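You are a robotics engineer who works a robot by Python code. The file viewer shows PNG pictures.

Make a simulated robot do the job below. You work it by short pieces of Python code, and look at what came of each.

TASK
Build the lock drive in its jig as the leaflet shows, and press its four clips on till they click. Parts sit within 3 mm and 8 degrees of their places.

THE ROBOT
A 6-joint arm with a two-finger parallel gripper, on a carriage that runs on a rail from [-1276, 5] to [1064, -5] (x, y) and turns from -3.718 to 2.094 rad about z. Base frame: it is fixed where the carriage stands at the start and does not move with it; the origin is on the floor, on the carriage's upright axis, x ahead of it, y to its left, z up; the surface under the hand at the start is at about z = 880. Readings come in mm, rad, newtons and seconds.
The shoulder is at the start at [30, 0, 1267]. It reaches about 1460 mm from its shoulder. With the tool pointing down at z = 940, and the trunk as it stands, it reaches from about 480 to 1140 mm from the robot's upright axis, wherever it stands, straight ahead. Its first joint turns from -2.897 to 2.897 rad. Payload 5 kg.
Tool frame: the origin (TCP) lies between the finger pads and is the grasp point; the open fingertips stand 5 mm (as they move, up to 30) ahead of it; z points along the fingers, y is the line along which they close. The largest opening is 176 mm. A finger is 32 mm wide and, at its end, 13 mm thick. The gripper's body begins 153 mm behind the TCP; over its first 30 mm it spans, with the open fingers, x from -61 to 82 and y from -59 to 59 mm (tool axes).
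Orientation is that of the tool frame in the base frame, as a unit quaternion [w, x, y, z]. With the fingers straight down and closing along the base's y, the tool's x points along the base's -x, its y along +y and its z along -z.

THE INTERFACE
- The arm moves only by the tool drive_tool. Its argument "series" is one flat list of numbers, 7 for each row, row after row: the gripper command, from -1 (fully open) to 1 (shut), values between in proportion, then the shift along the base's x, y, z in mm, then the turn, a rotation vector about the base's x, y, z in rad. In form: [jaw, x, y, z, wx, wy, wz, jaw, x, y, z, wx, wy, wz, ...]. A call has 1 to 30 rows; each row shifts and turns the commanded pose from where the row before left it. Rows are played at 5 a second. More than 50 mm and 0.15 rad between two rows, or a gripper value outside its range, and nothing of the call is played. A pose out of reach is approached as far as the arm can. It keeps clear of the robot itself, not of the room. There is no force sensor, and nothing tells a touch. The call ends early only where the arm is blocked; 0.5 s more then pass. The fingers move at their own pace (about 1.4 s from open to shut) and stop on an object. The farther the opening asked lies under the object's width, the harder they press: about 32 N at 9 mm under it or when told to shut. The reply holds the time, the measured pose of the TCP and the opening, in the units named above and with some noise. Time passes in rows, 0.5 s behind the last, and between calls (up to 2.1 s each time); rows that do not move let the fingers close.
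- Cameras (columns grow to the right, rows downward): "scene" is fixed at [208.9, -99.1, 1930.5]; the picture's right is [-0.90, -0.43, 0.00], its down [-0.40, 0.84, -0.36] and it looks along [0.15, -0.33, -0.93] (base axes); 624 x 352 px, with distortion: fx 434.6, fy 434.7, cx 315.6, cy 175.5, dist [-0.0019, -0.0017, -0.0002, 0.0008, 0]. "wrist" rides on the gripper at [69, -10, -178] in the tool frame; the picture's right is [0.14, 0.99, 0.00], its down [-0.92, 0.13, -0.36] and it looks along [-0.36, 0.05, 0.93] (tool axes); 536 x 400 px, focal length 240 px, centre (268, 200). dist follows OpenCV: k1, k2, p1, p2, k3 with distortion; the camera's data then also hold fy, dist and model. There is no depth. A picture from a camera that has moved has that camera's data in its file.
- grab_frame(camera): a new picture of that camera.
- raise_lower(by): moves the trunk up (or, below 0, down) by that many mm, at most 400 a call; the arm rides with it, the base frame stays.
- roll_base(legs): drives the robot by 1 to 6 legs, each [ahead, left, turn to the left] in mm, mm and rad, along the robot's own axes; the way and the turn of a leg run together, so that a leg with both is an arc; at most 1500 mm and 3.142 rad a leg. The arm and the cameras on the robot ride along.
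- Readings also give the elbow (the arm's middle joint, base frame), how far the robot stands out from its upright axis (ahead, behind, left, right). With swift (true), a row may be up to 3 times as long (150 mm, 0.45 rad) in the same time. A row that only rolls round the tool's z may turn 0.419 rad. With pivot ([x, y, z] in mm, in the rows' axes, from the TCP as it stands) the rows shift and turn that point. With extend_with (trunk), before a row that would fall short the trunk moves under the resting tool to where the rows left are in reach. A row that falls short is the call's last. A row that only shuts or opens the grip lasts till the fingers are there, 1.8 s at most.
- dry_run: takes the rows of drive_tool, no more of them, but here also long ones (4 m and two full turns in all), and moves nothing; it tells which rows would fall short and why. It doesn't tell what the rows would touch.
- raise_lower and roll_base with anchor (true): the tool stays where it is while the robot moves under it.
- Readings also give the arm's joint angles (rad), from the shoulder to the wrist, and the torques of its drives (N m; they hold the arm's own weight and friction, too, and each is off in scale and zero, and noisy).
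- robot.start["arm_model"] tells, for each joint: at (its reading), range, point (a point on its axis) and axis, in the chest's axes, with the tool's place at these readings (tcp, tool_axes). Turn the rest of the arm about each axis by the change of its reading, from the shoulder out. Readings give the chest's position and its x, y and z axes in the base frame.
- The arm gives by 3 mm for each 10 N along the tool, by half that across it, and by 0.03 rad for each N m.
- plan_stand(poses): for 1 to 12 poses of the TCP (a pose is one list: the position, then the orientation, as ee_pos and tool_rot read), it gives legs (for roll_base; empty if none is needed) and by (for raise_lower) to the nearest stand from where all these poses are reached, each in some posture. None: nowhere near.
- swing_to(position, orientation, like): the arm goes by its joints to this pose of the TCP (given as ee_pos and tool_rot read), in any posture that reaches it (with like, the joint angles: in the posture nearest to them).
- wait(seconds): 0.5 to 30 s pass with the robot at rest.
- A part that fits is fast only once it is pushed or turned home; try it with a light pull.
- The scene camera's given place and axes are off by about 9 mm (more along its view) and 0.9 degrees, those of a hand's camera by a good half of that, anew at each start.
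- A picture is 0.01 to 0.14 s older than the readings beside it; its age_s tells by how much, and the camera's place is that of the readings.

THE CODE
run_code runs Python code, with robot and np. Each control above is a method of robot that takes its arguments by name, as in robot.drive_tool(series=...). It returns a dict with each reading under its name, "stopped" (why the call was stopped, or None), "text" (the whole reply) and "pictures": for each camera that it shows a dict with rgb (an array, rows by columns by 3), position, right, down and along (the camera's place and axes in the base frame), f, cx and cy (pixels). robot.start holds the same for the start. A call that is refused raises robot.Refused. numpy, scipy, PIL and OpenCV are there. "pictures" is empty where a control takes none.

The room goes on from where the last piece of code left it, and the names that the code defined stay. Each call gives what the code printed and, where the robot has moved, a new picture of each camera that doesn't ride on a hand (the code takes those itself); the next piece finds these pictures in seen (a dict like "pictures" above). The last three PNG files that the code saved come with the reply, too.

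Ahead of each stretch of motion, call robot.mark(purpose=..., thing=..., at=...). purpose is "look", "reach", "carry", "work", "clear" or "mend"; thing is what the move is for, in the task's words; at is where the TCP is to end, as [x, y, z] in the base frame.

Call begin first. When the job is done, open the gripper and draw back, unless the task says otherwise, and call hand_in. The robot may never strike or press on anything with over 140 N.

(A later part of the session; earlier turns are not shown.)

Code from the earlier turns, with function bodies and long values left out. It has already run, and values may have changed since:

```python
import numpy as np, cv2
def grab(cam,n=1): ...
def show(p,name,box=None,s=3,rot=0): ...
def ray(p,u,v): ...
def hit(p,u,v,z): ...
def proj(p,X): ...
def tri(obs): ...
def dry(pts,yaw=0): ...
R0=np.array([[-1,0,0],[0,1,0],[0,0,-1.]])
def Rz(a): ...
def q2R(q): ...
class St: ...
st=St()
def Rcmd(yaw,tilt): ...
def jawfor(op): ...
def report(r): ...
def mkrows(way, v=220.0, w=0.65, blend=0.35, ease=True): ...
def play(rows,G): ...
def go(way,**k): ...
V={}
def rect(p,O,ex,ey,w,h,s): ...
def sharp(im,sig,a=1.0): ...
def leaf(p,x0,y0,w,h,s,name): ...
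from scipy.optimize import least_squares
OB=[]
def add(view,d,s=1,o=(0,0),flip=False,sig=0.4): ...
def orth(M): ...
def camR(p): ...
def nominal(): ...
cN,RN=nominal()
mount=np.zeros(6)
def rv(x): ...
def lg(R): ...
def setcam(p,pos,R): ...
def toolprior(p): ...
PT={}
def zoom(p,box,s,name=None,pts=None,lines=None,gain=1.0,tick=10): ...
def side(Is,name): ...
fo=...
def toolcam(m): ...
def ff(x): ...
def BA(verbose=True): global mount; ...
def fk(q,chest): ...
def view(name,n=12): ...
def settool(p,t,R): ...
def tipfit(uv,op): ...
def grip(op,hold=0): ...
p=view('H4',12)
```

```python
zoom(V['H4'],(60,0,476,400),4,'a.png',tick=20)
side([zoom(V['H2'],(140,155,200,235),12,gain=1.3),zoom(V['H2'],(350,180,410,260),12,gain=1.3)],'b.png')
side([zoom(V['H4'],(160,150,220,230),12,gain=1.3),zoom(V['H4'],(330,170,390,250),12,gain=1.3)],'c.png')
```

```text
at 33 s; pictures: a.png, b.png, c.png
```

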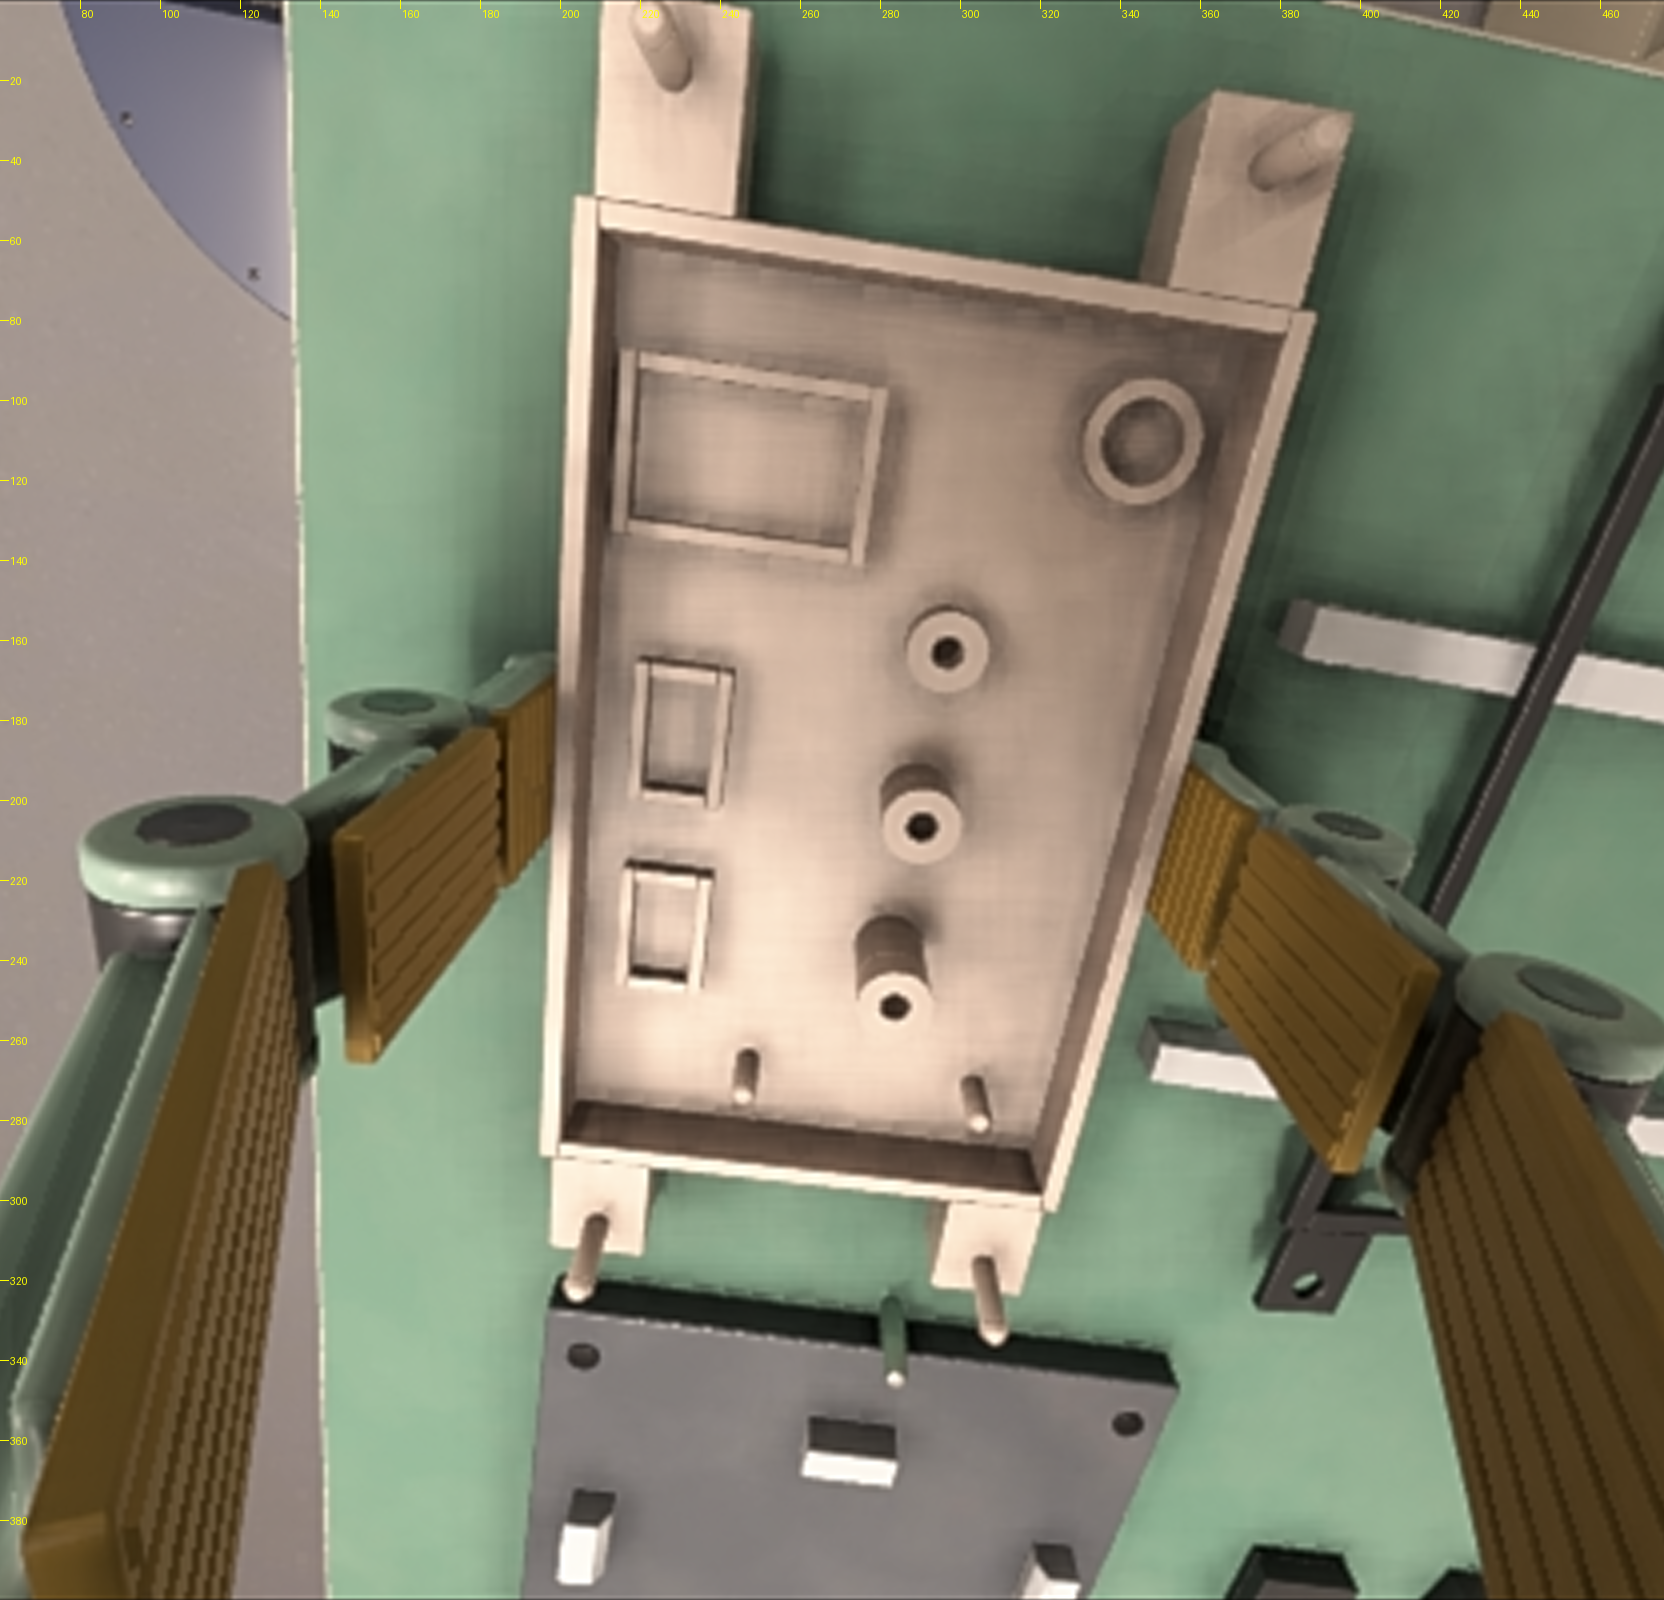

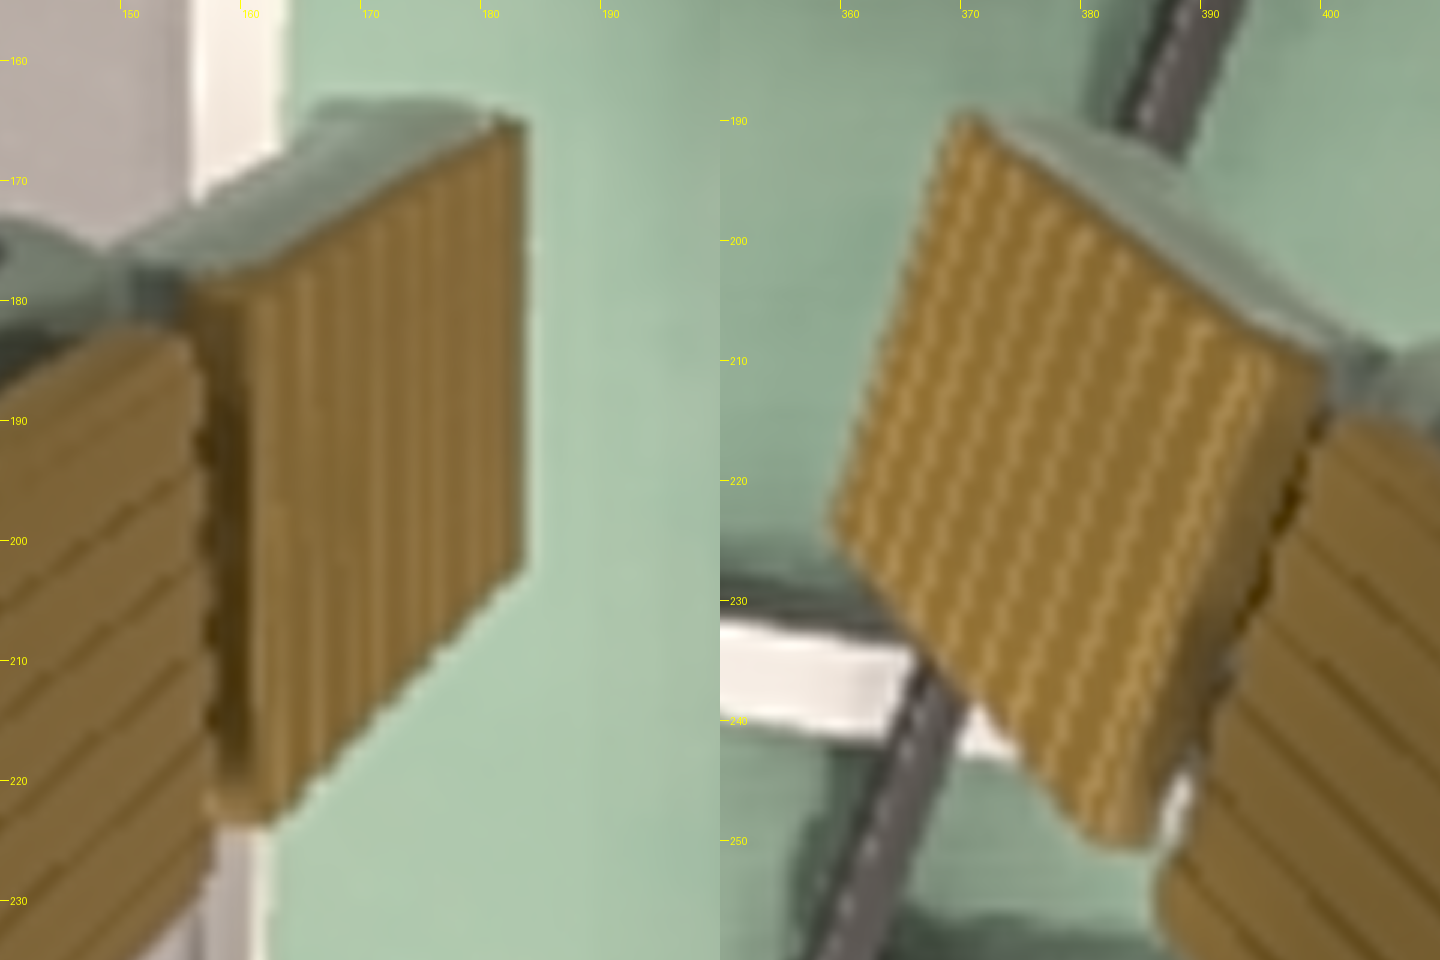

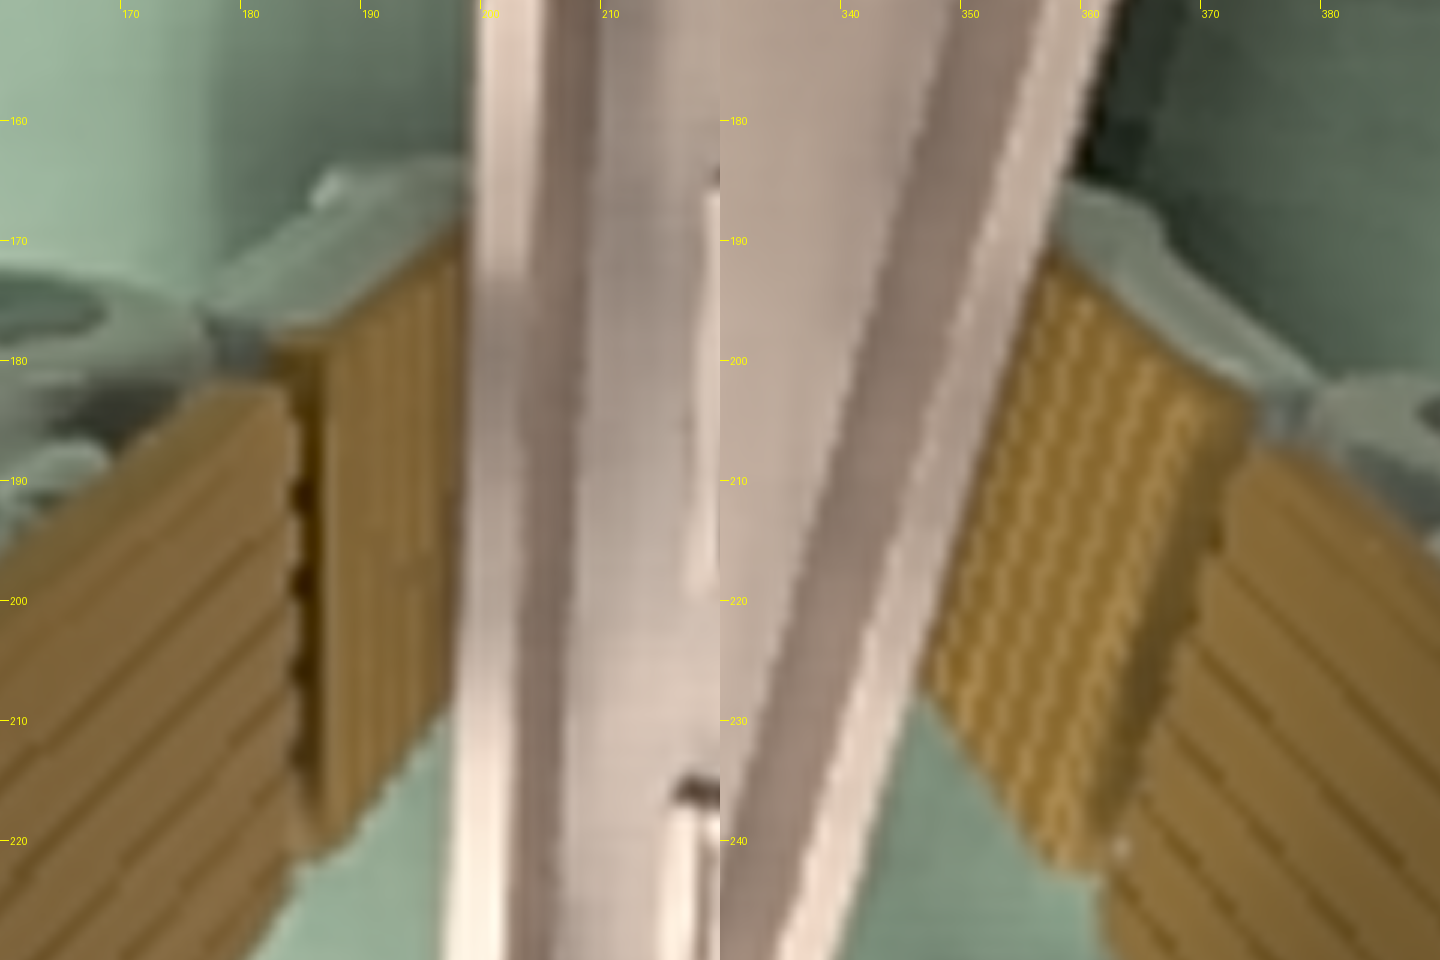

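```python
from scipy.ndimage import map_coordinates,gaussian_filter1d
def padfit(uv,op,zs):
    def f(x):
        X=np.array([[sx*15.9+x[1],sy*(op/2+x[3]+(0.85 if z else 0))+x[2],x[0]+z] for z in zs for sy in(-1,1) for sx in(1,-1)])
        return np.r_[(proj(toolcam(mount),X)-uv).ravel(),x[3]/0.3*0.4]
    s=least_squares(f,[20,0,0,0]); print('open',op,'tip z,dx,dy,dop',s.x.round(2),s.fun.round(2))
padfit(np.array([[183.9,164.8],[183.7,202.4],[369.8,188.8],[359,223.5],[160.8,178.6],[161.3,225],[396.3,209.3],[381.8,252]]),146,[0,-41.4])
padfit(np.array([[187.2,178],[187,223],[370.8,202.5],[358.2,244]]),120,[-41.4])
# curves: (points, tangents, polarity); polarity +1: brighter on the left of the tangent seen from above
def seg(a,b,n,pol=0,m=0.08):
    a=np.array(a,float);b=np.array(b,float);s=np.linspace(m,1-m,n)[:,None]; return (a+s*(b-a),np.tile((b-a)/np.linalg.norm(b-a),(n,1)),np.full(n,pol))
def cir(c,r,n=24,pol=0,a0=0,a1=2*np.pi):
    a=a0+(np.arange(n)+.5)/n*(a1-a0); return (np.array(c,float)+r*np.c_[np.cos(a),np.sin(a),0*a],np.c_[-np.sin(a),np.cos(a),0*a],np.full(n,pol))
def box(cx,cy,z,lx,ly,n=8,pol=0,m=0.1):
    c=[(cx+lx/2,cy-ly/2,z),(cx+lx/2,cy+ly/2,z),(cx-lx/2,cy+ly/2,z),(cx-lx/2,cy-ly/2,z)]
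    return [seg(c[i],c[(i+1)%4],n,pol,m) for i in range(4)]
def cat(cs): return tuple(np.concatenate([c[i] for c in cs]) for i in range(3))
def xf(c,t,R): return (c[0]@R.T+t,c[1]@R.T,c[2])
def measure(p,c,rad=2.0,thr=2.5):
    uv=proj(p,c[0]); t=proj(p,c[0]+0.1*c[1])-uv; t/=np.linalg.norm(t,axis=1)[:,None]; n=np.c_[t[:,1],-t[:,0]]
    s=np.arange(-rad-1,rad+1.01,0.125); prof=0
    for o in(-0.6,0,0.6):
        q=uv[:,None]+s[None,:,None]*n[:,None]+o*t[:,None]-0.5
        if 'co' not in p:
            from scipy.ndimage import spline_filter
            p['co']=[spline_filter(p['rgb'][...,k],3) for k in range(3)]
        prof=prof+np.stack([map_coordinates(p['co'][k],[q[...,1],q[...,0]],order=3,prefilter=False,mode='nearest') for k in range(3)],-1)/3
    g=gaussian_filter1d(prof,3,axis=1,order=1)/0.125
    gl=g.mean(-1); gm=np.linalg.norm(g,axis=-1)/3**.5
    G=np.where(c[2][:,None]==0,gm,np.where(gl*c[2][:,None]>0,gm,0))
    pk=(G[:,1:-1]>G[:,:-2])&(G[:,1:-1]>=G[:,2:])&(abs(s[1:-1])<=rad)&(G[:,:-2]>0)&(G[:,2:]>0)
    sc=np.where(pk,np.sqrt(G[:,1:-1])*np.exp(-0.5*(s[1:-1]/rad)**2),0); i=sc.argmax(1)+1; k=np.arange(len(i))
    a,b,d=G[k,i-1],G[k,i],G[k,i+1]; off=s[i]+0.125*0.5*(a-d)/np.minimum(a-2*b+d,-1e-9)
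    ok=(sc.max(1)>0)&(b>thr)&(uv[:,0]>3)&(uv[:,0]<p['rgb'].shape[1]-3)&(uv[:,1]>3)&(uv[:,1]<p['rgb'].shape[0]-3)
    m=uv+np.where(ok,off,0)[:,None]*n
    if 'mask' in p: ok&=~p['mask'][np.clip(uv[:,1].astype(int),0,p['rgb'].shape[0]-1),np.clip(uv[:,0].astype(int),0,p['rgb'].shape[1]-1)]
    return m,n,ok
def efit(model,x0,sd,rads=(3,2,1.2,1.0),sig=0.35,extra=None,quiet=False):
    # model(x) -> list of (view, curve); x0, sd dicts
    ks=[k for k in x0 if sd.get(k,0)>0]; a0=np.array([x0[k] for k in ks],float); S=np.array([sd[k] for k in ks],float); a=a0.copy()
    D=lambda a:{**x0,**dict(zip(ks,a))}
    for rad in rads:
        M=[measure(p,c,rad) for p,c in model(D(a))]
        def f(z):
            d=D(a0+z*S)
            e=[(((proj(p,c[0])-m)*n).sum(1))[ok]/sig for (p,c),(m,n,ok) in zip(model(d),M)]
            e=np.concatenate(e); sc=max(rad*0.3,0.3)/sig; e=np.sign(e)*sc*np.sqrt(np.log1p((e/sc)**2))
            return np.r_[e,z,extra(d) if extra else []]
        s=least_squares(f,(a-a0)/S,max_nfev=15); a=a0+s.x*S
    cov=np.linalg.inv(s.jac.T@s.jac); d=D(a)
    e=np.concatenate([(((proj(p,c[0])-m)*n).sum(1))[ok] for (p,c),(m,n,ok) in zip(model(d),M)])
    if not quiet: print('n',len(e),'/',sum(len(m[2]) for m in M),'mad',round(float(np.median(abs(e))),3),' '.join('%s=%.*f(%.*f)'%(k,4 if S[i]<0.3 else 2,a[i],4 if S[i]<0.3 else 2,np.sqrt(cov[i,i])*S[i]) for i,k in enumerate(ks)))
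    return d
def vd(p,d,k):
    q=dict(p); 
    if 'co' not in p: measure(p,seg([0,0,0],[1,0,0],2)); q=dict(p)
    t=p['T'][0]+np.array([d[k+a] for a in('x','y','z')]); R=rv([d[k+a] for a in('a','b','c')])@p['T'][1]; settool(q,t,R); return q
def vpar(x0,sd,k,s=0.6,r=0.0013):
    for a in'xyz': x0[k+a]=0;sd[k+a]=s
    for a in'abc': x0[k+a]=0;sd[k+a]=r
def draw(p,c,box,s,name=None,gain=1.0): return zoom(p,box,s,name,pts=proj(p,c[0]),gain=gain)
HM=dict(L=190,W=120,wt=4,h=19,zf=4,s1x=30,s2x=-3,s3x=-39,sy=-11.5,s1z=11,s2z=20,s3z=28.5,sR=7,sr=2.8,cx=68,cy=-37,cz=10,cR=10,cr=7,mx=62,my=28,mz=9,mlx=31,mly=49,bx=14,by=38,bz=9,blx=28,bly=18,gx=-30,ex=125,ey0=34,ey1=58,ez=19)
def hcurves(d,parts='wsecmbg'):
    c=[]
    if 'w' in parts: c+=box(0,0,d['h'],d['L']-2*d['wt'],d['W']-2*d['wt'],24,-1)+[seg([-d['L']/2,-d['W']/2,d['h']],[d['L']/2,-d['W']/2,d['h']],24,1),seg([d['L']/2,d['W']/2,d['h']],[-d['L']/2,d['W']/2,d['h']],24,1),seg([d['L']/2,-30,d['h']],[d['L']/2,30,d['h']],12,1),seg([-d['L']/2,30,d['h']],[-d['L']/2,-30,d['h']],12,1)]
    if 'e' in parts:
        for sx in(1,-1):
            for sy in(1,-1): c+=[b for i,b in enumerate(box(sx*(d['ex']+95)/2,sy*(d['ey0']+d['ey1'])/2,d['ez'],d['ex']-95,d['ey1']-d['ey0'],6,1,0.15)) if i!=(2 if sx>0 else 0)]
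    if 's' in parts:
        for i in'123': c+=[cir([d['s'+i+'x'],d['sy'],d['s'+i+'z']],d['sR'],20,1),cir([d['s'+i+'x'],d['sy'],d['s'+i+'z']],d['sr'],14,-1)]
    if 'c' in parts: c+=[cir([d['cx'],d['cy'],d['cz']],d['cR'],24,1),cir([d['cx'],d['cy'],d['cz']],d['cr'],24,-1)]
    if 'm' in parts: c+=box(d['mx'],d['my'],d['mz'],d['mlx'],d['mly'],10,1)
    if 'b' in parts: c+=box(d['bx'],d['by'],d['bz'],d['blx'],d['bly'],8,1)
    if 'g' in parts: c+=box(d['gx'],d['by'],d['bz'],d['blx'],d['bly'],8,1)
    return cat(c)
ZT=877.5
tH=np.array([712.75,-352.75,ZT]);RH=Rz(0.033)
loc=lambda X:(RH.T@(X-tH)).round(1)
for n,uv,z in [('cap',(324.4,109.7),887),('m1',(227,92.7),886),('m2',(272.3,133.5),886),('b1',(229,152),886),('b2',(244.5,180.5),886),('g1',(225.8,193),886),('g2',(240.8,218.5),886),('e1',(226,29),896.5),('e2',(252.3,33),896.5),('q1',(249,238.5),893),('q2',(295.2,244.2),893)]: print(n,loc(hit(V['H2'],*uv,z)))
```

```text
open 146 tip z,dx,dy,dop [13.59  1.14 -0.62  0.32] [ 0.29 -1.06  0.03 -0.49 -0.08 -0.06 -0.21  0.63 -0.3   0.18  0.35  0.25  0.38  0.43 -0.49 -0.04  0.43]
open 120 tip z,dx,dy,dop [21.59  0.9  -0.49 -0.23] [ 0.2   0.46 -0.37 -0.36  0.3   0.17 -0.15 -0.32 -0.31]
cap [ 72.2 -39.9   9.5]
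m1 [74.1 54.3  8.5]
m2 [43.1  6.5  8.5]
b1 [18.7 48.   8.5]
b2 [-9.5 29.   8.5]
g1 [-26.5  47.8   8.5]
g2 [-55.   28.5   8.5]
e1 [122.   57.2  19. ]
e2 [122.3  35.3  19. ]
q1 [-75.6  16.2  15.5]
q2 [-75.6 -37.7  15.5]
at 33 s; pictures: none, as the robot has not moved
```

```python
HM.update(cx=72.2,cy=-39.9,cz=9.5,mx=58.6,my=30.4,mz=8.5,mlx=31,mly=47.8,bx=4.6,by=38.4,bz=8.5,blx=28.3,bly=19,gx=-40.7,ex=122,ey0=35,ey1=57)
x0=dict(HM,X=712.75,Y=-352.75,Z=ZT,A=0.033); sd={k:1.5 for k in HM if k not in('zf','h')}; sd.update(X=3,Y=3,Z=3,A=0.01,L=0.3,W=0.3)
ks=['H0','H1','H2','H3']
for k in ks: vpar(x0,sd,k+'_')
def m_h(d):
    c=xf(hcurves(d),np.array([d['X'],d['Y'],d['Z']]),Rz(d['A'])); return [(vd(V[k],d,k+'_'),c) for k in ks]
import time;t0=time.time()
dH=efit(m_h,x0,sd); print(time.time()-t0)
m=m_h(dH); draw(*m[3],(185,0,405,180),8,'a.png'); draw(*m[3],(185,150,405,340),8,'b.png'); draw(*m[1],(120,10,250,230),7,'c.png')
```

```text
n 1926 / 1976 mad 0.107 L=190.11(0.23) W=120.12(0.15) wt=3.96(0.03) s1x=30.01(0.07) s2x=-2.99(0.09) s3x=-39.03(0.13) sy=-12.03(0.04) s1z=11.37(0.24) s2z=19.69(0.23) s3z=28.20(0.23) sR=7.78(0.03) sr=2.98(0.03) cx=72.08(0.10) cy=-40.09(0.07) cz=9.24(0.22) cR=10.45(0.04) cr=7.45(0.04) mx=59.06(0.09) my=30.09(0.08) mz=9.15(0.28) mlx=30.71(0.10) mly=47.13(0.12) bx=4.97(0.09) by=38.23(0.08) bz=8.46(0.25) blx=28.71(0.10) bly=18.82(0.09) gx=-40.12(0.14) ex=121.97(0.16) ey0=35.03(0.06) ey1=57.01(0.09) ez=19.10(0.14) X=712.50(0.32) Y=-353.09(0.31) Z=878.49(0.45) A=0.0329(0.0007) H0_x=0.08(0.35) H0_y=0.31(0.34) H0_z=-0.60(0.35) H0_a=-0.0013(0.0011) H0_b=0.0006(0.0011) H0_c=0.0003(0.0008) H1_x=-0.02(0.35) H1_y=0.07(0.34) H1_z=-0.03(0.35) H1_a=-0.0006(0.0011) H1_b=0.0001(0.0011) H1_c=-0.0002(0.0008) H2_x=-0.08(0.32) H2_y=-0.51(0.32) H2_z=0.32(0.32) H2_a=-0.0004(0.0011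) H2_b=0.0001(0.0009) H2_c=0.0000(0.0007) H3_x=0.03(0.31) H3_y=0.14(0.32) H3_z=0.27(0.33) H3_a=0.0016(0.0010) H3_b=-0.0031(0.0007) H3_c=-0.0001(0.0007)
12.851560354232788
at 33 s; pictures: a.png, b.png, c.png
```

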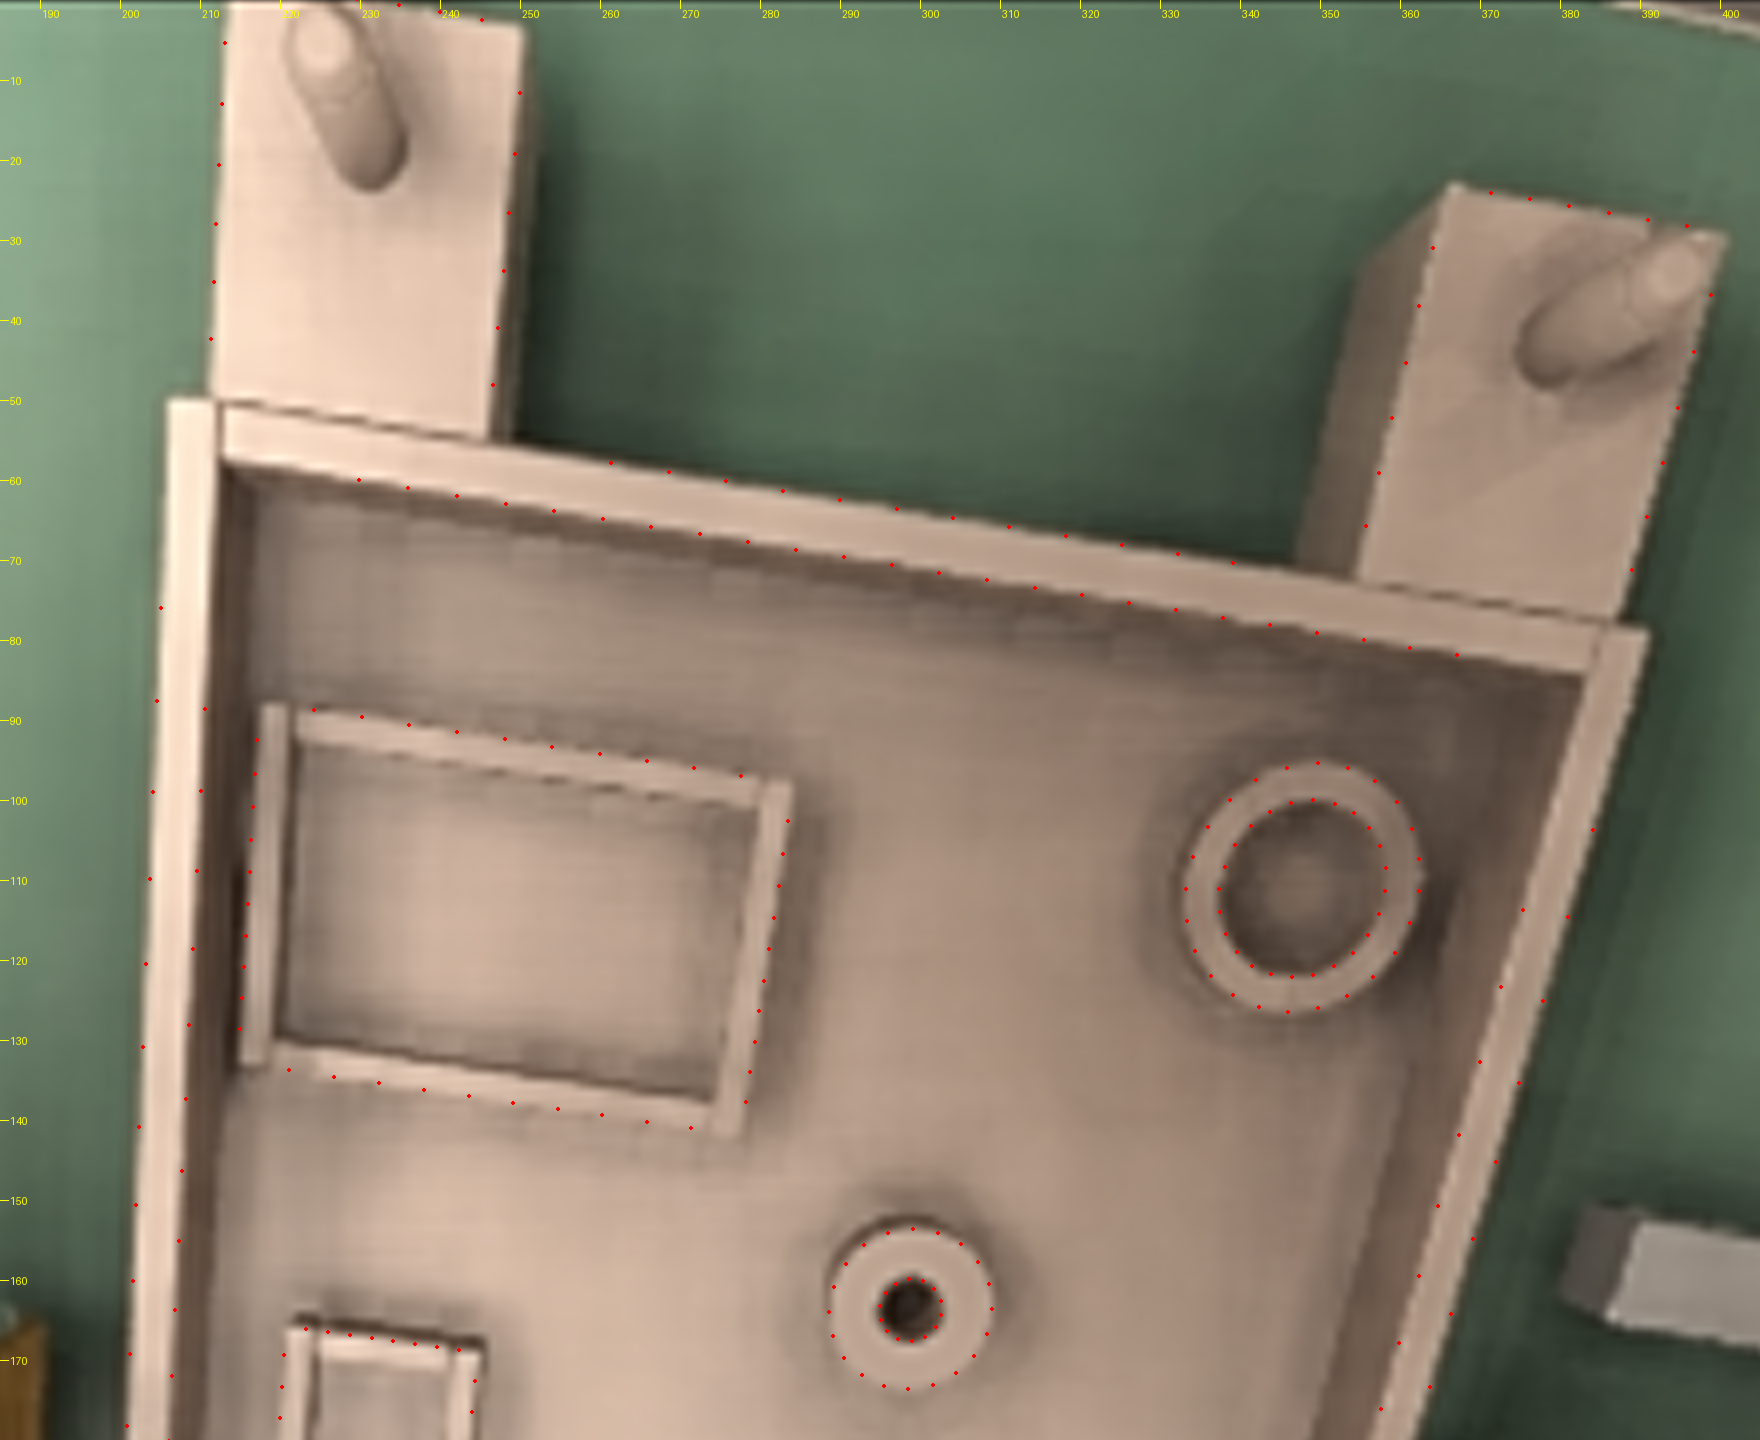

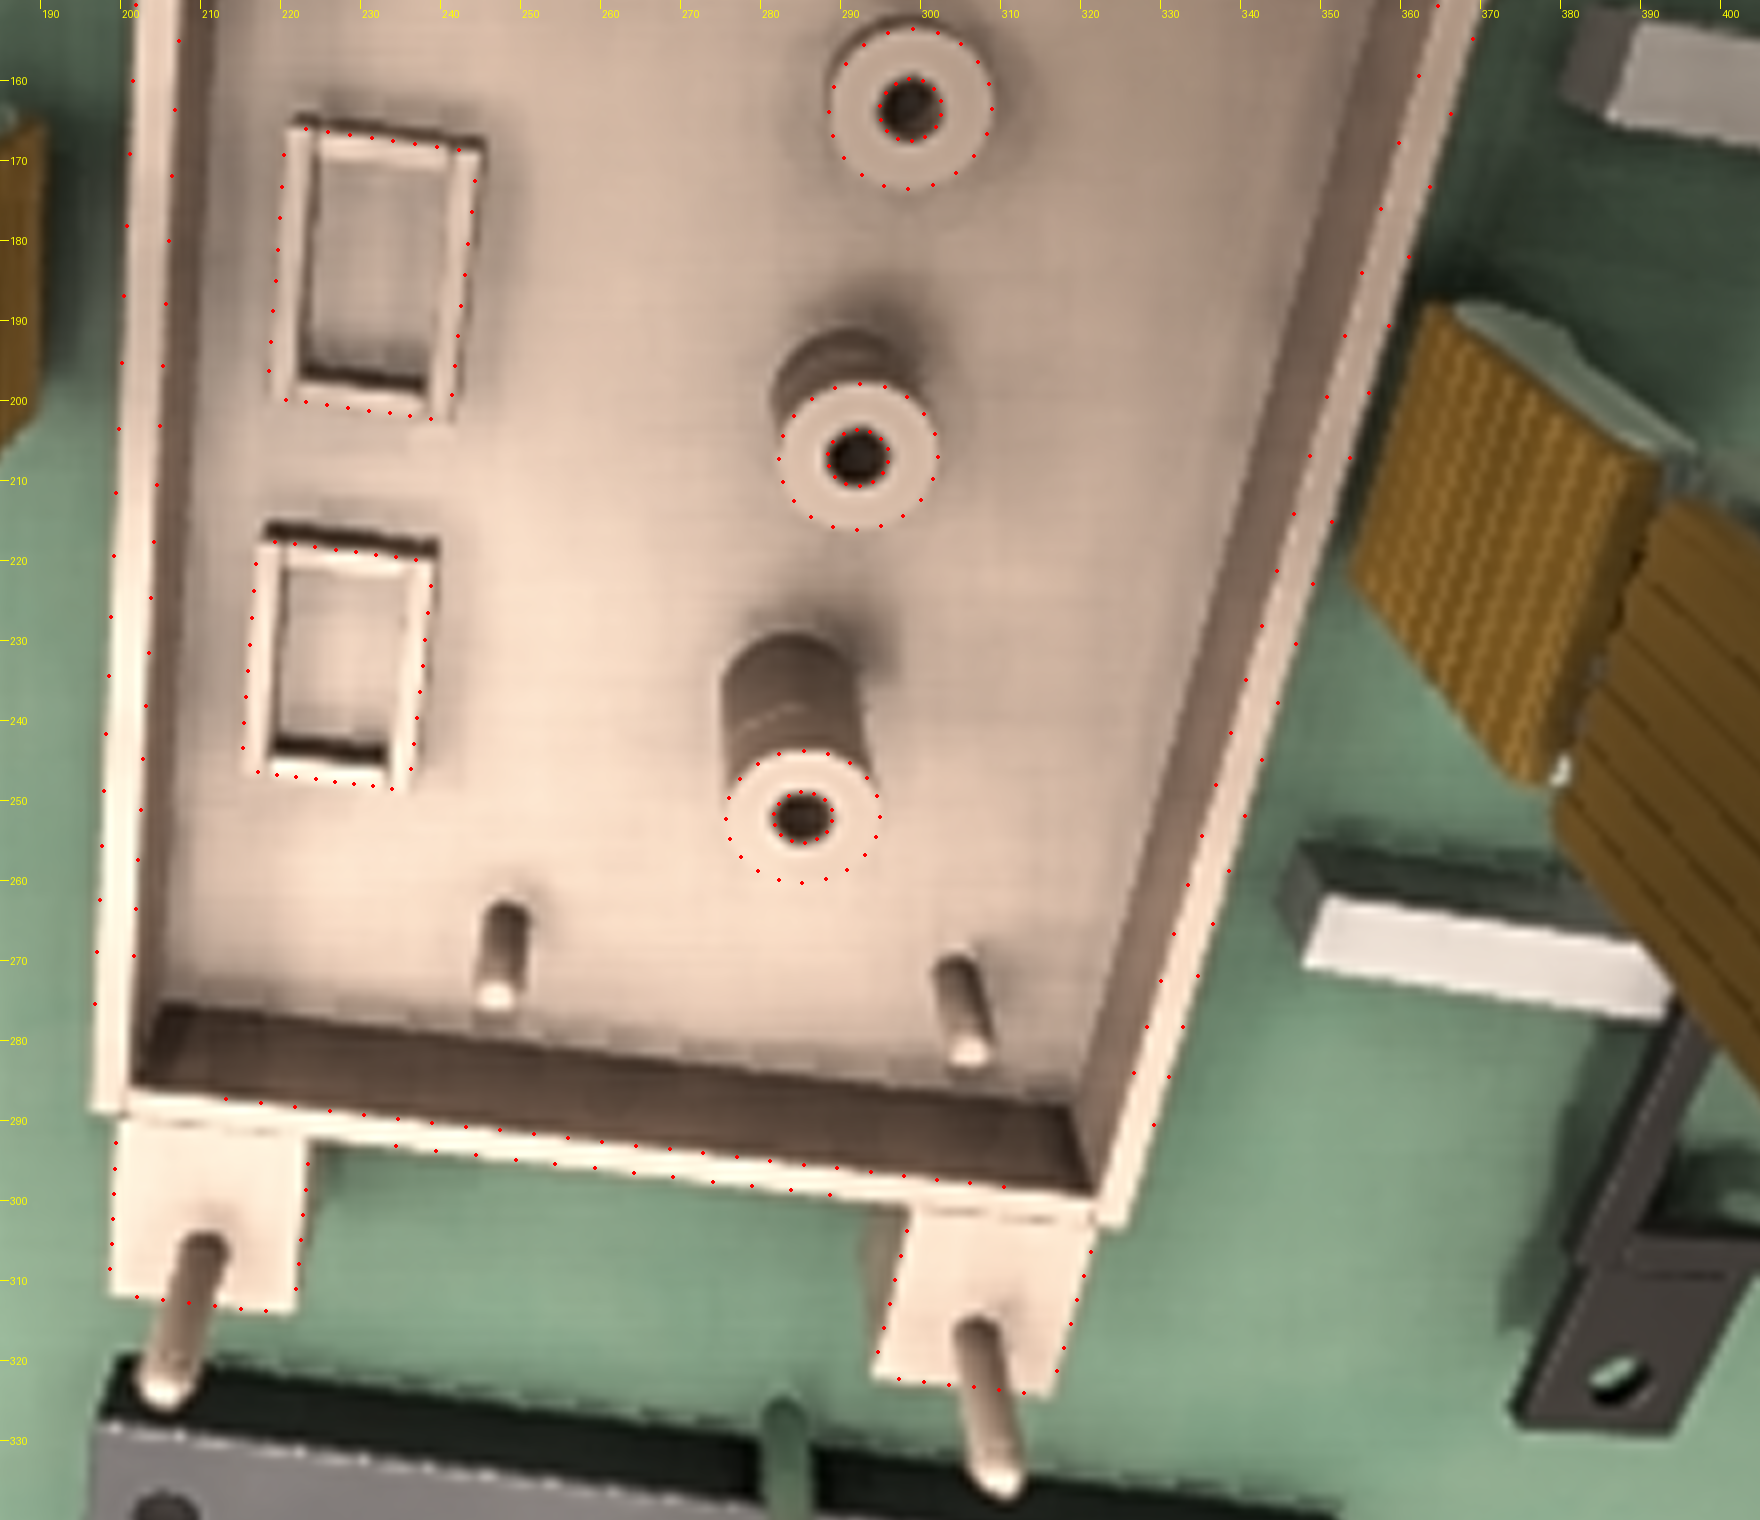

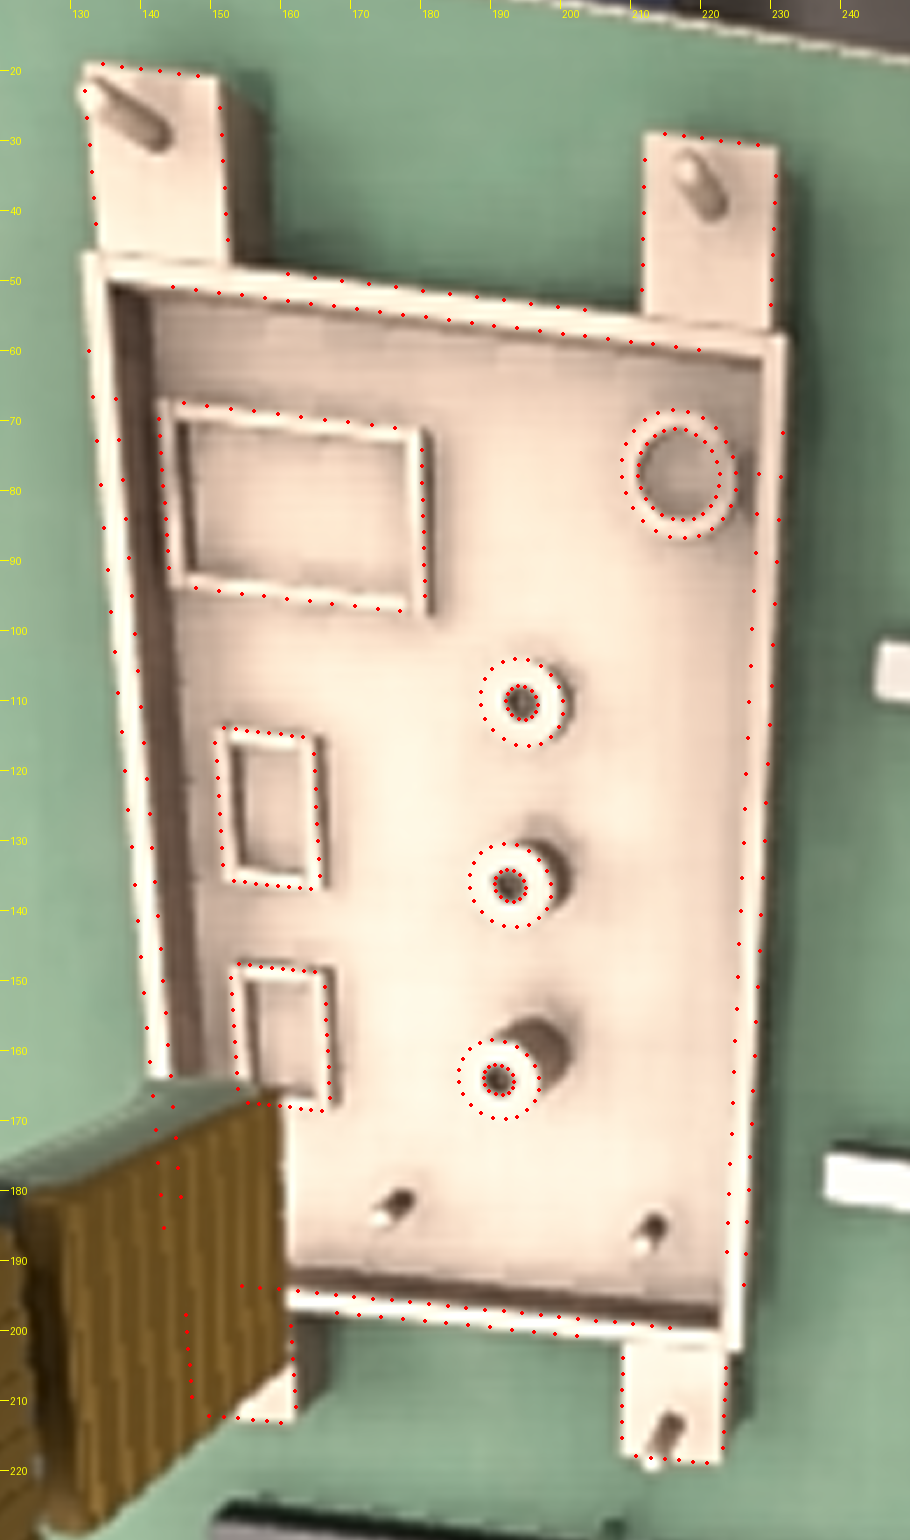

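```python
for k in ks:
    q=vd(V[k],dH,k+'_'); settool(V[k],*q['T'])
HM.update(L=190,W=120,wt=4,s1x=30,s2x=-3,s3x=-39,sy=-12,s1z=11.3,s2z=19.7,s3z=28.2,sR=7.78,sr=2.98,cx=72,cy=-40,cz=9.2,cR=10.45,cr=7.45,mx=59,my=30,mz=9,mlx=30.7,mly=47,bx=5,by=38.1,bz=8.6,blx=28.7,bly=18.8,gx=-40,ex=122,ey0=35,ey1=57,ez=19)
def posefit(p,c,t,R,st_=(3,3,3),sr=(0.02,0.02,0.02),rads=(3,2,1.2,1.0),quiet=False):
    x0=dict(x=0,y=0,z=0,a=0,b=0,c=0); sd=dict(zip('xyzabc',list(st_)+list(sr)))
    T=lambda d:(t+np.array([d['x'],d['y'],d['z']]),rv([d['a'],d['b'],d['c']])@R)
    d=efit(lambda d:[(p,xf(c,*T(d)))],x0,sd,rads=rads,quiet=quiet); return T(d)
HC=hcurves(HM)
t4,R4=posefit(V['H4'],HC,np.array([712.5,-353.1,878.5]),Rz(0.033),rads=(4,3,2,1.2,1))
tt,tR=V['H4']['T']; hin=(tR.T@(t4-tt),tR.T@R4); print('housing in tool',hin[0],lg(hin[1]@R0.T@Rz(np.pi)),t4,lg(R4))
JM=dict(JL=260,JW=168,sx=120,sy=74,sr=4,sz=1)
def jcurves(d): return cat(box(0,0,0,d['JL'],d['JW'],30,0,0.04)+[cir([a*d['sx'],b*d['sy'],d['sz']],d['sr'],14,-1) for a in(1,-1) for b in(1,-1)])
x0=dict(JM,X=423.3,Y=-381.6,Z=888.5,A=-0.003); sd=dict(JL=2,JW=2,sx=1,sy=1,sr=1,sz=1,X=2,Y=2,Z=2,A=0.01)
kj=['L1','L2','H0','H1','H2','H3']
for k in kj: vpar(x0,sd,k+'_',*((0.3,0.0006) if k[0]=='H' else (0.6,0.0013)))
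def m_j(d):
    c=xf(jcurves(d),np.array([d['X'],d['Y'],d['Z']]),Rz(d['A'])); return [(vd(V[k],d,k+'_'),c) for k in kj]
dJ=efit(m_j,x0,sd,rads=(2,1.2,1))
m=m_j(dJ); draw(*m[4],(185,270,345,400),9,'a.png',1.3); draw(*m[3],(135,215,265,365),9,'b.png',1.3); draw(*m[1],(90,0,400,90),6,'c.png',1.3)
```

```text
n 479 / 494 mad 0.118 x=-0.08(0.02) y=1.10(0.02) z=-0.28(0.05) a=-0.0002(0.0015) b=0.0003(0.0007) c=0.0012(0.0003)
housing in tool [-0.70403036 -0.43422866 25.097117  ] [-0.00016443  0.00169583  0.00062433] [ 712.42218593 -351.99959751  878.21679522] [-0.00018547  0.00030228  0.03418452]
n 643 / 1056 mad 0.167 JL=264.81(0.30) JW=168.42(0.19) sx=119.68(0.14) sy=73.92(0.10) sr=4.32(0.04) sz=-0.36(0.10) X=423.32(0.33) Y=-382.04(0.17) Z=890.23(0.31) A=-0.0025(0.0005) L1_x=0.93(0.47) L1_y=0.09(0.36) L1_z=0.13(0.58) L1_a=0.0001(0.0012) L1_b=-0.0007(0.0012) L1_c=-0.0010(0.0008) L2_x=-0.45(0.35) L2_y=-0.23(0.24) L2_z=-0.23(0.34) L2_a=-0.0004(0.0012) L2_b=0.0006(0.0012) L2_c=-0.0005(0.0007) H0_x=0.30(0.21) H0_y=-0.12(0.20) H0_z=0.29(0.24) H0_a=0.0000(0.0005) H0_b=0.0004(0.0005) H0_c=-0.0002(0.0005) H1_x=0.34(0.21) H1_y=-0.10(0.21) H1_z=0.12(0.24) H1_a=0.0000(0.0005) H1_b=-0.0001(0.0005) H1_c=-0.0000(0.0005) H2_x=-0.36(0.21) H2_y=0.08(0.20) H2_z=-0.26(0.22) H2_a=0.0000(0.0006) H2_b=-0.0002(0.0006) H2_c=0.0000(0.0005) H3_x=-0.40(0.22) H3_y=0.19(0.20) H3_z=-0.17(0.22) H3_a=0.0002(0.0006) H3_b=-0.0002(0.0006) H3_c=-0.0000(0.0005)
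at 33 s; pictures: a.png, b.png, c.png
```

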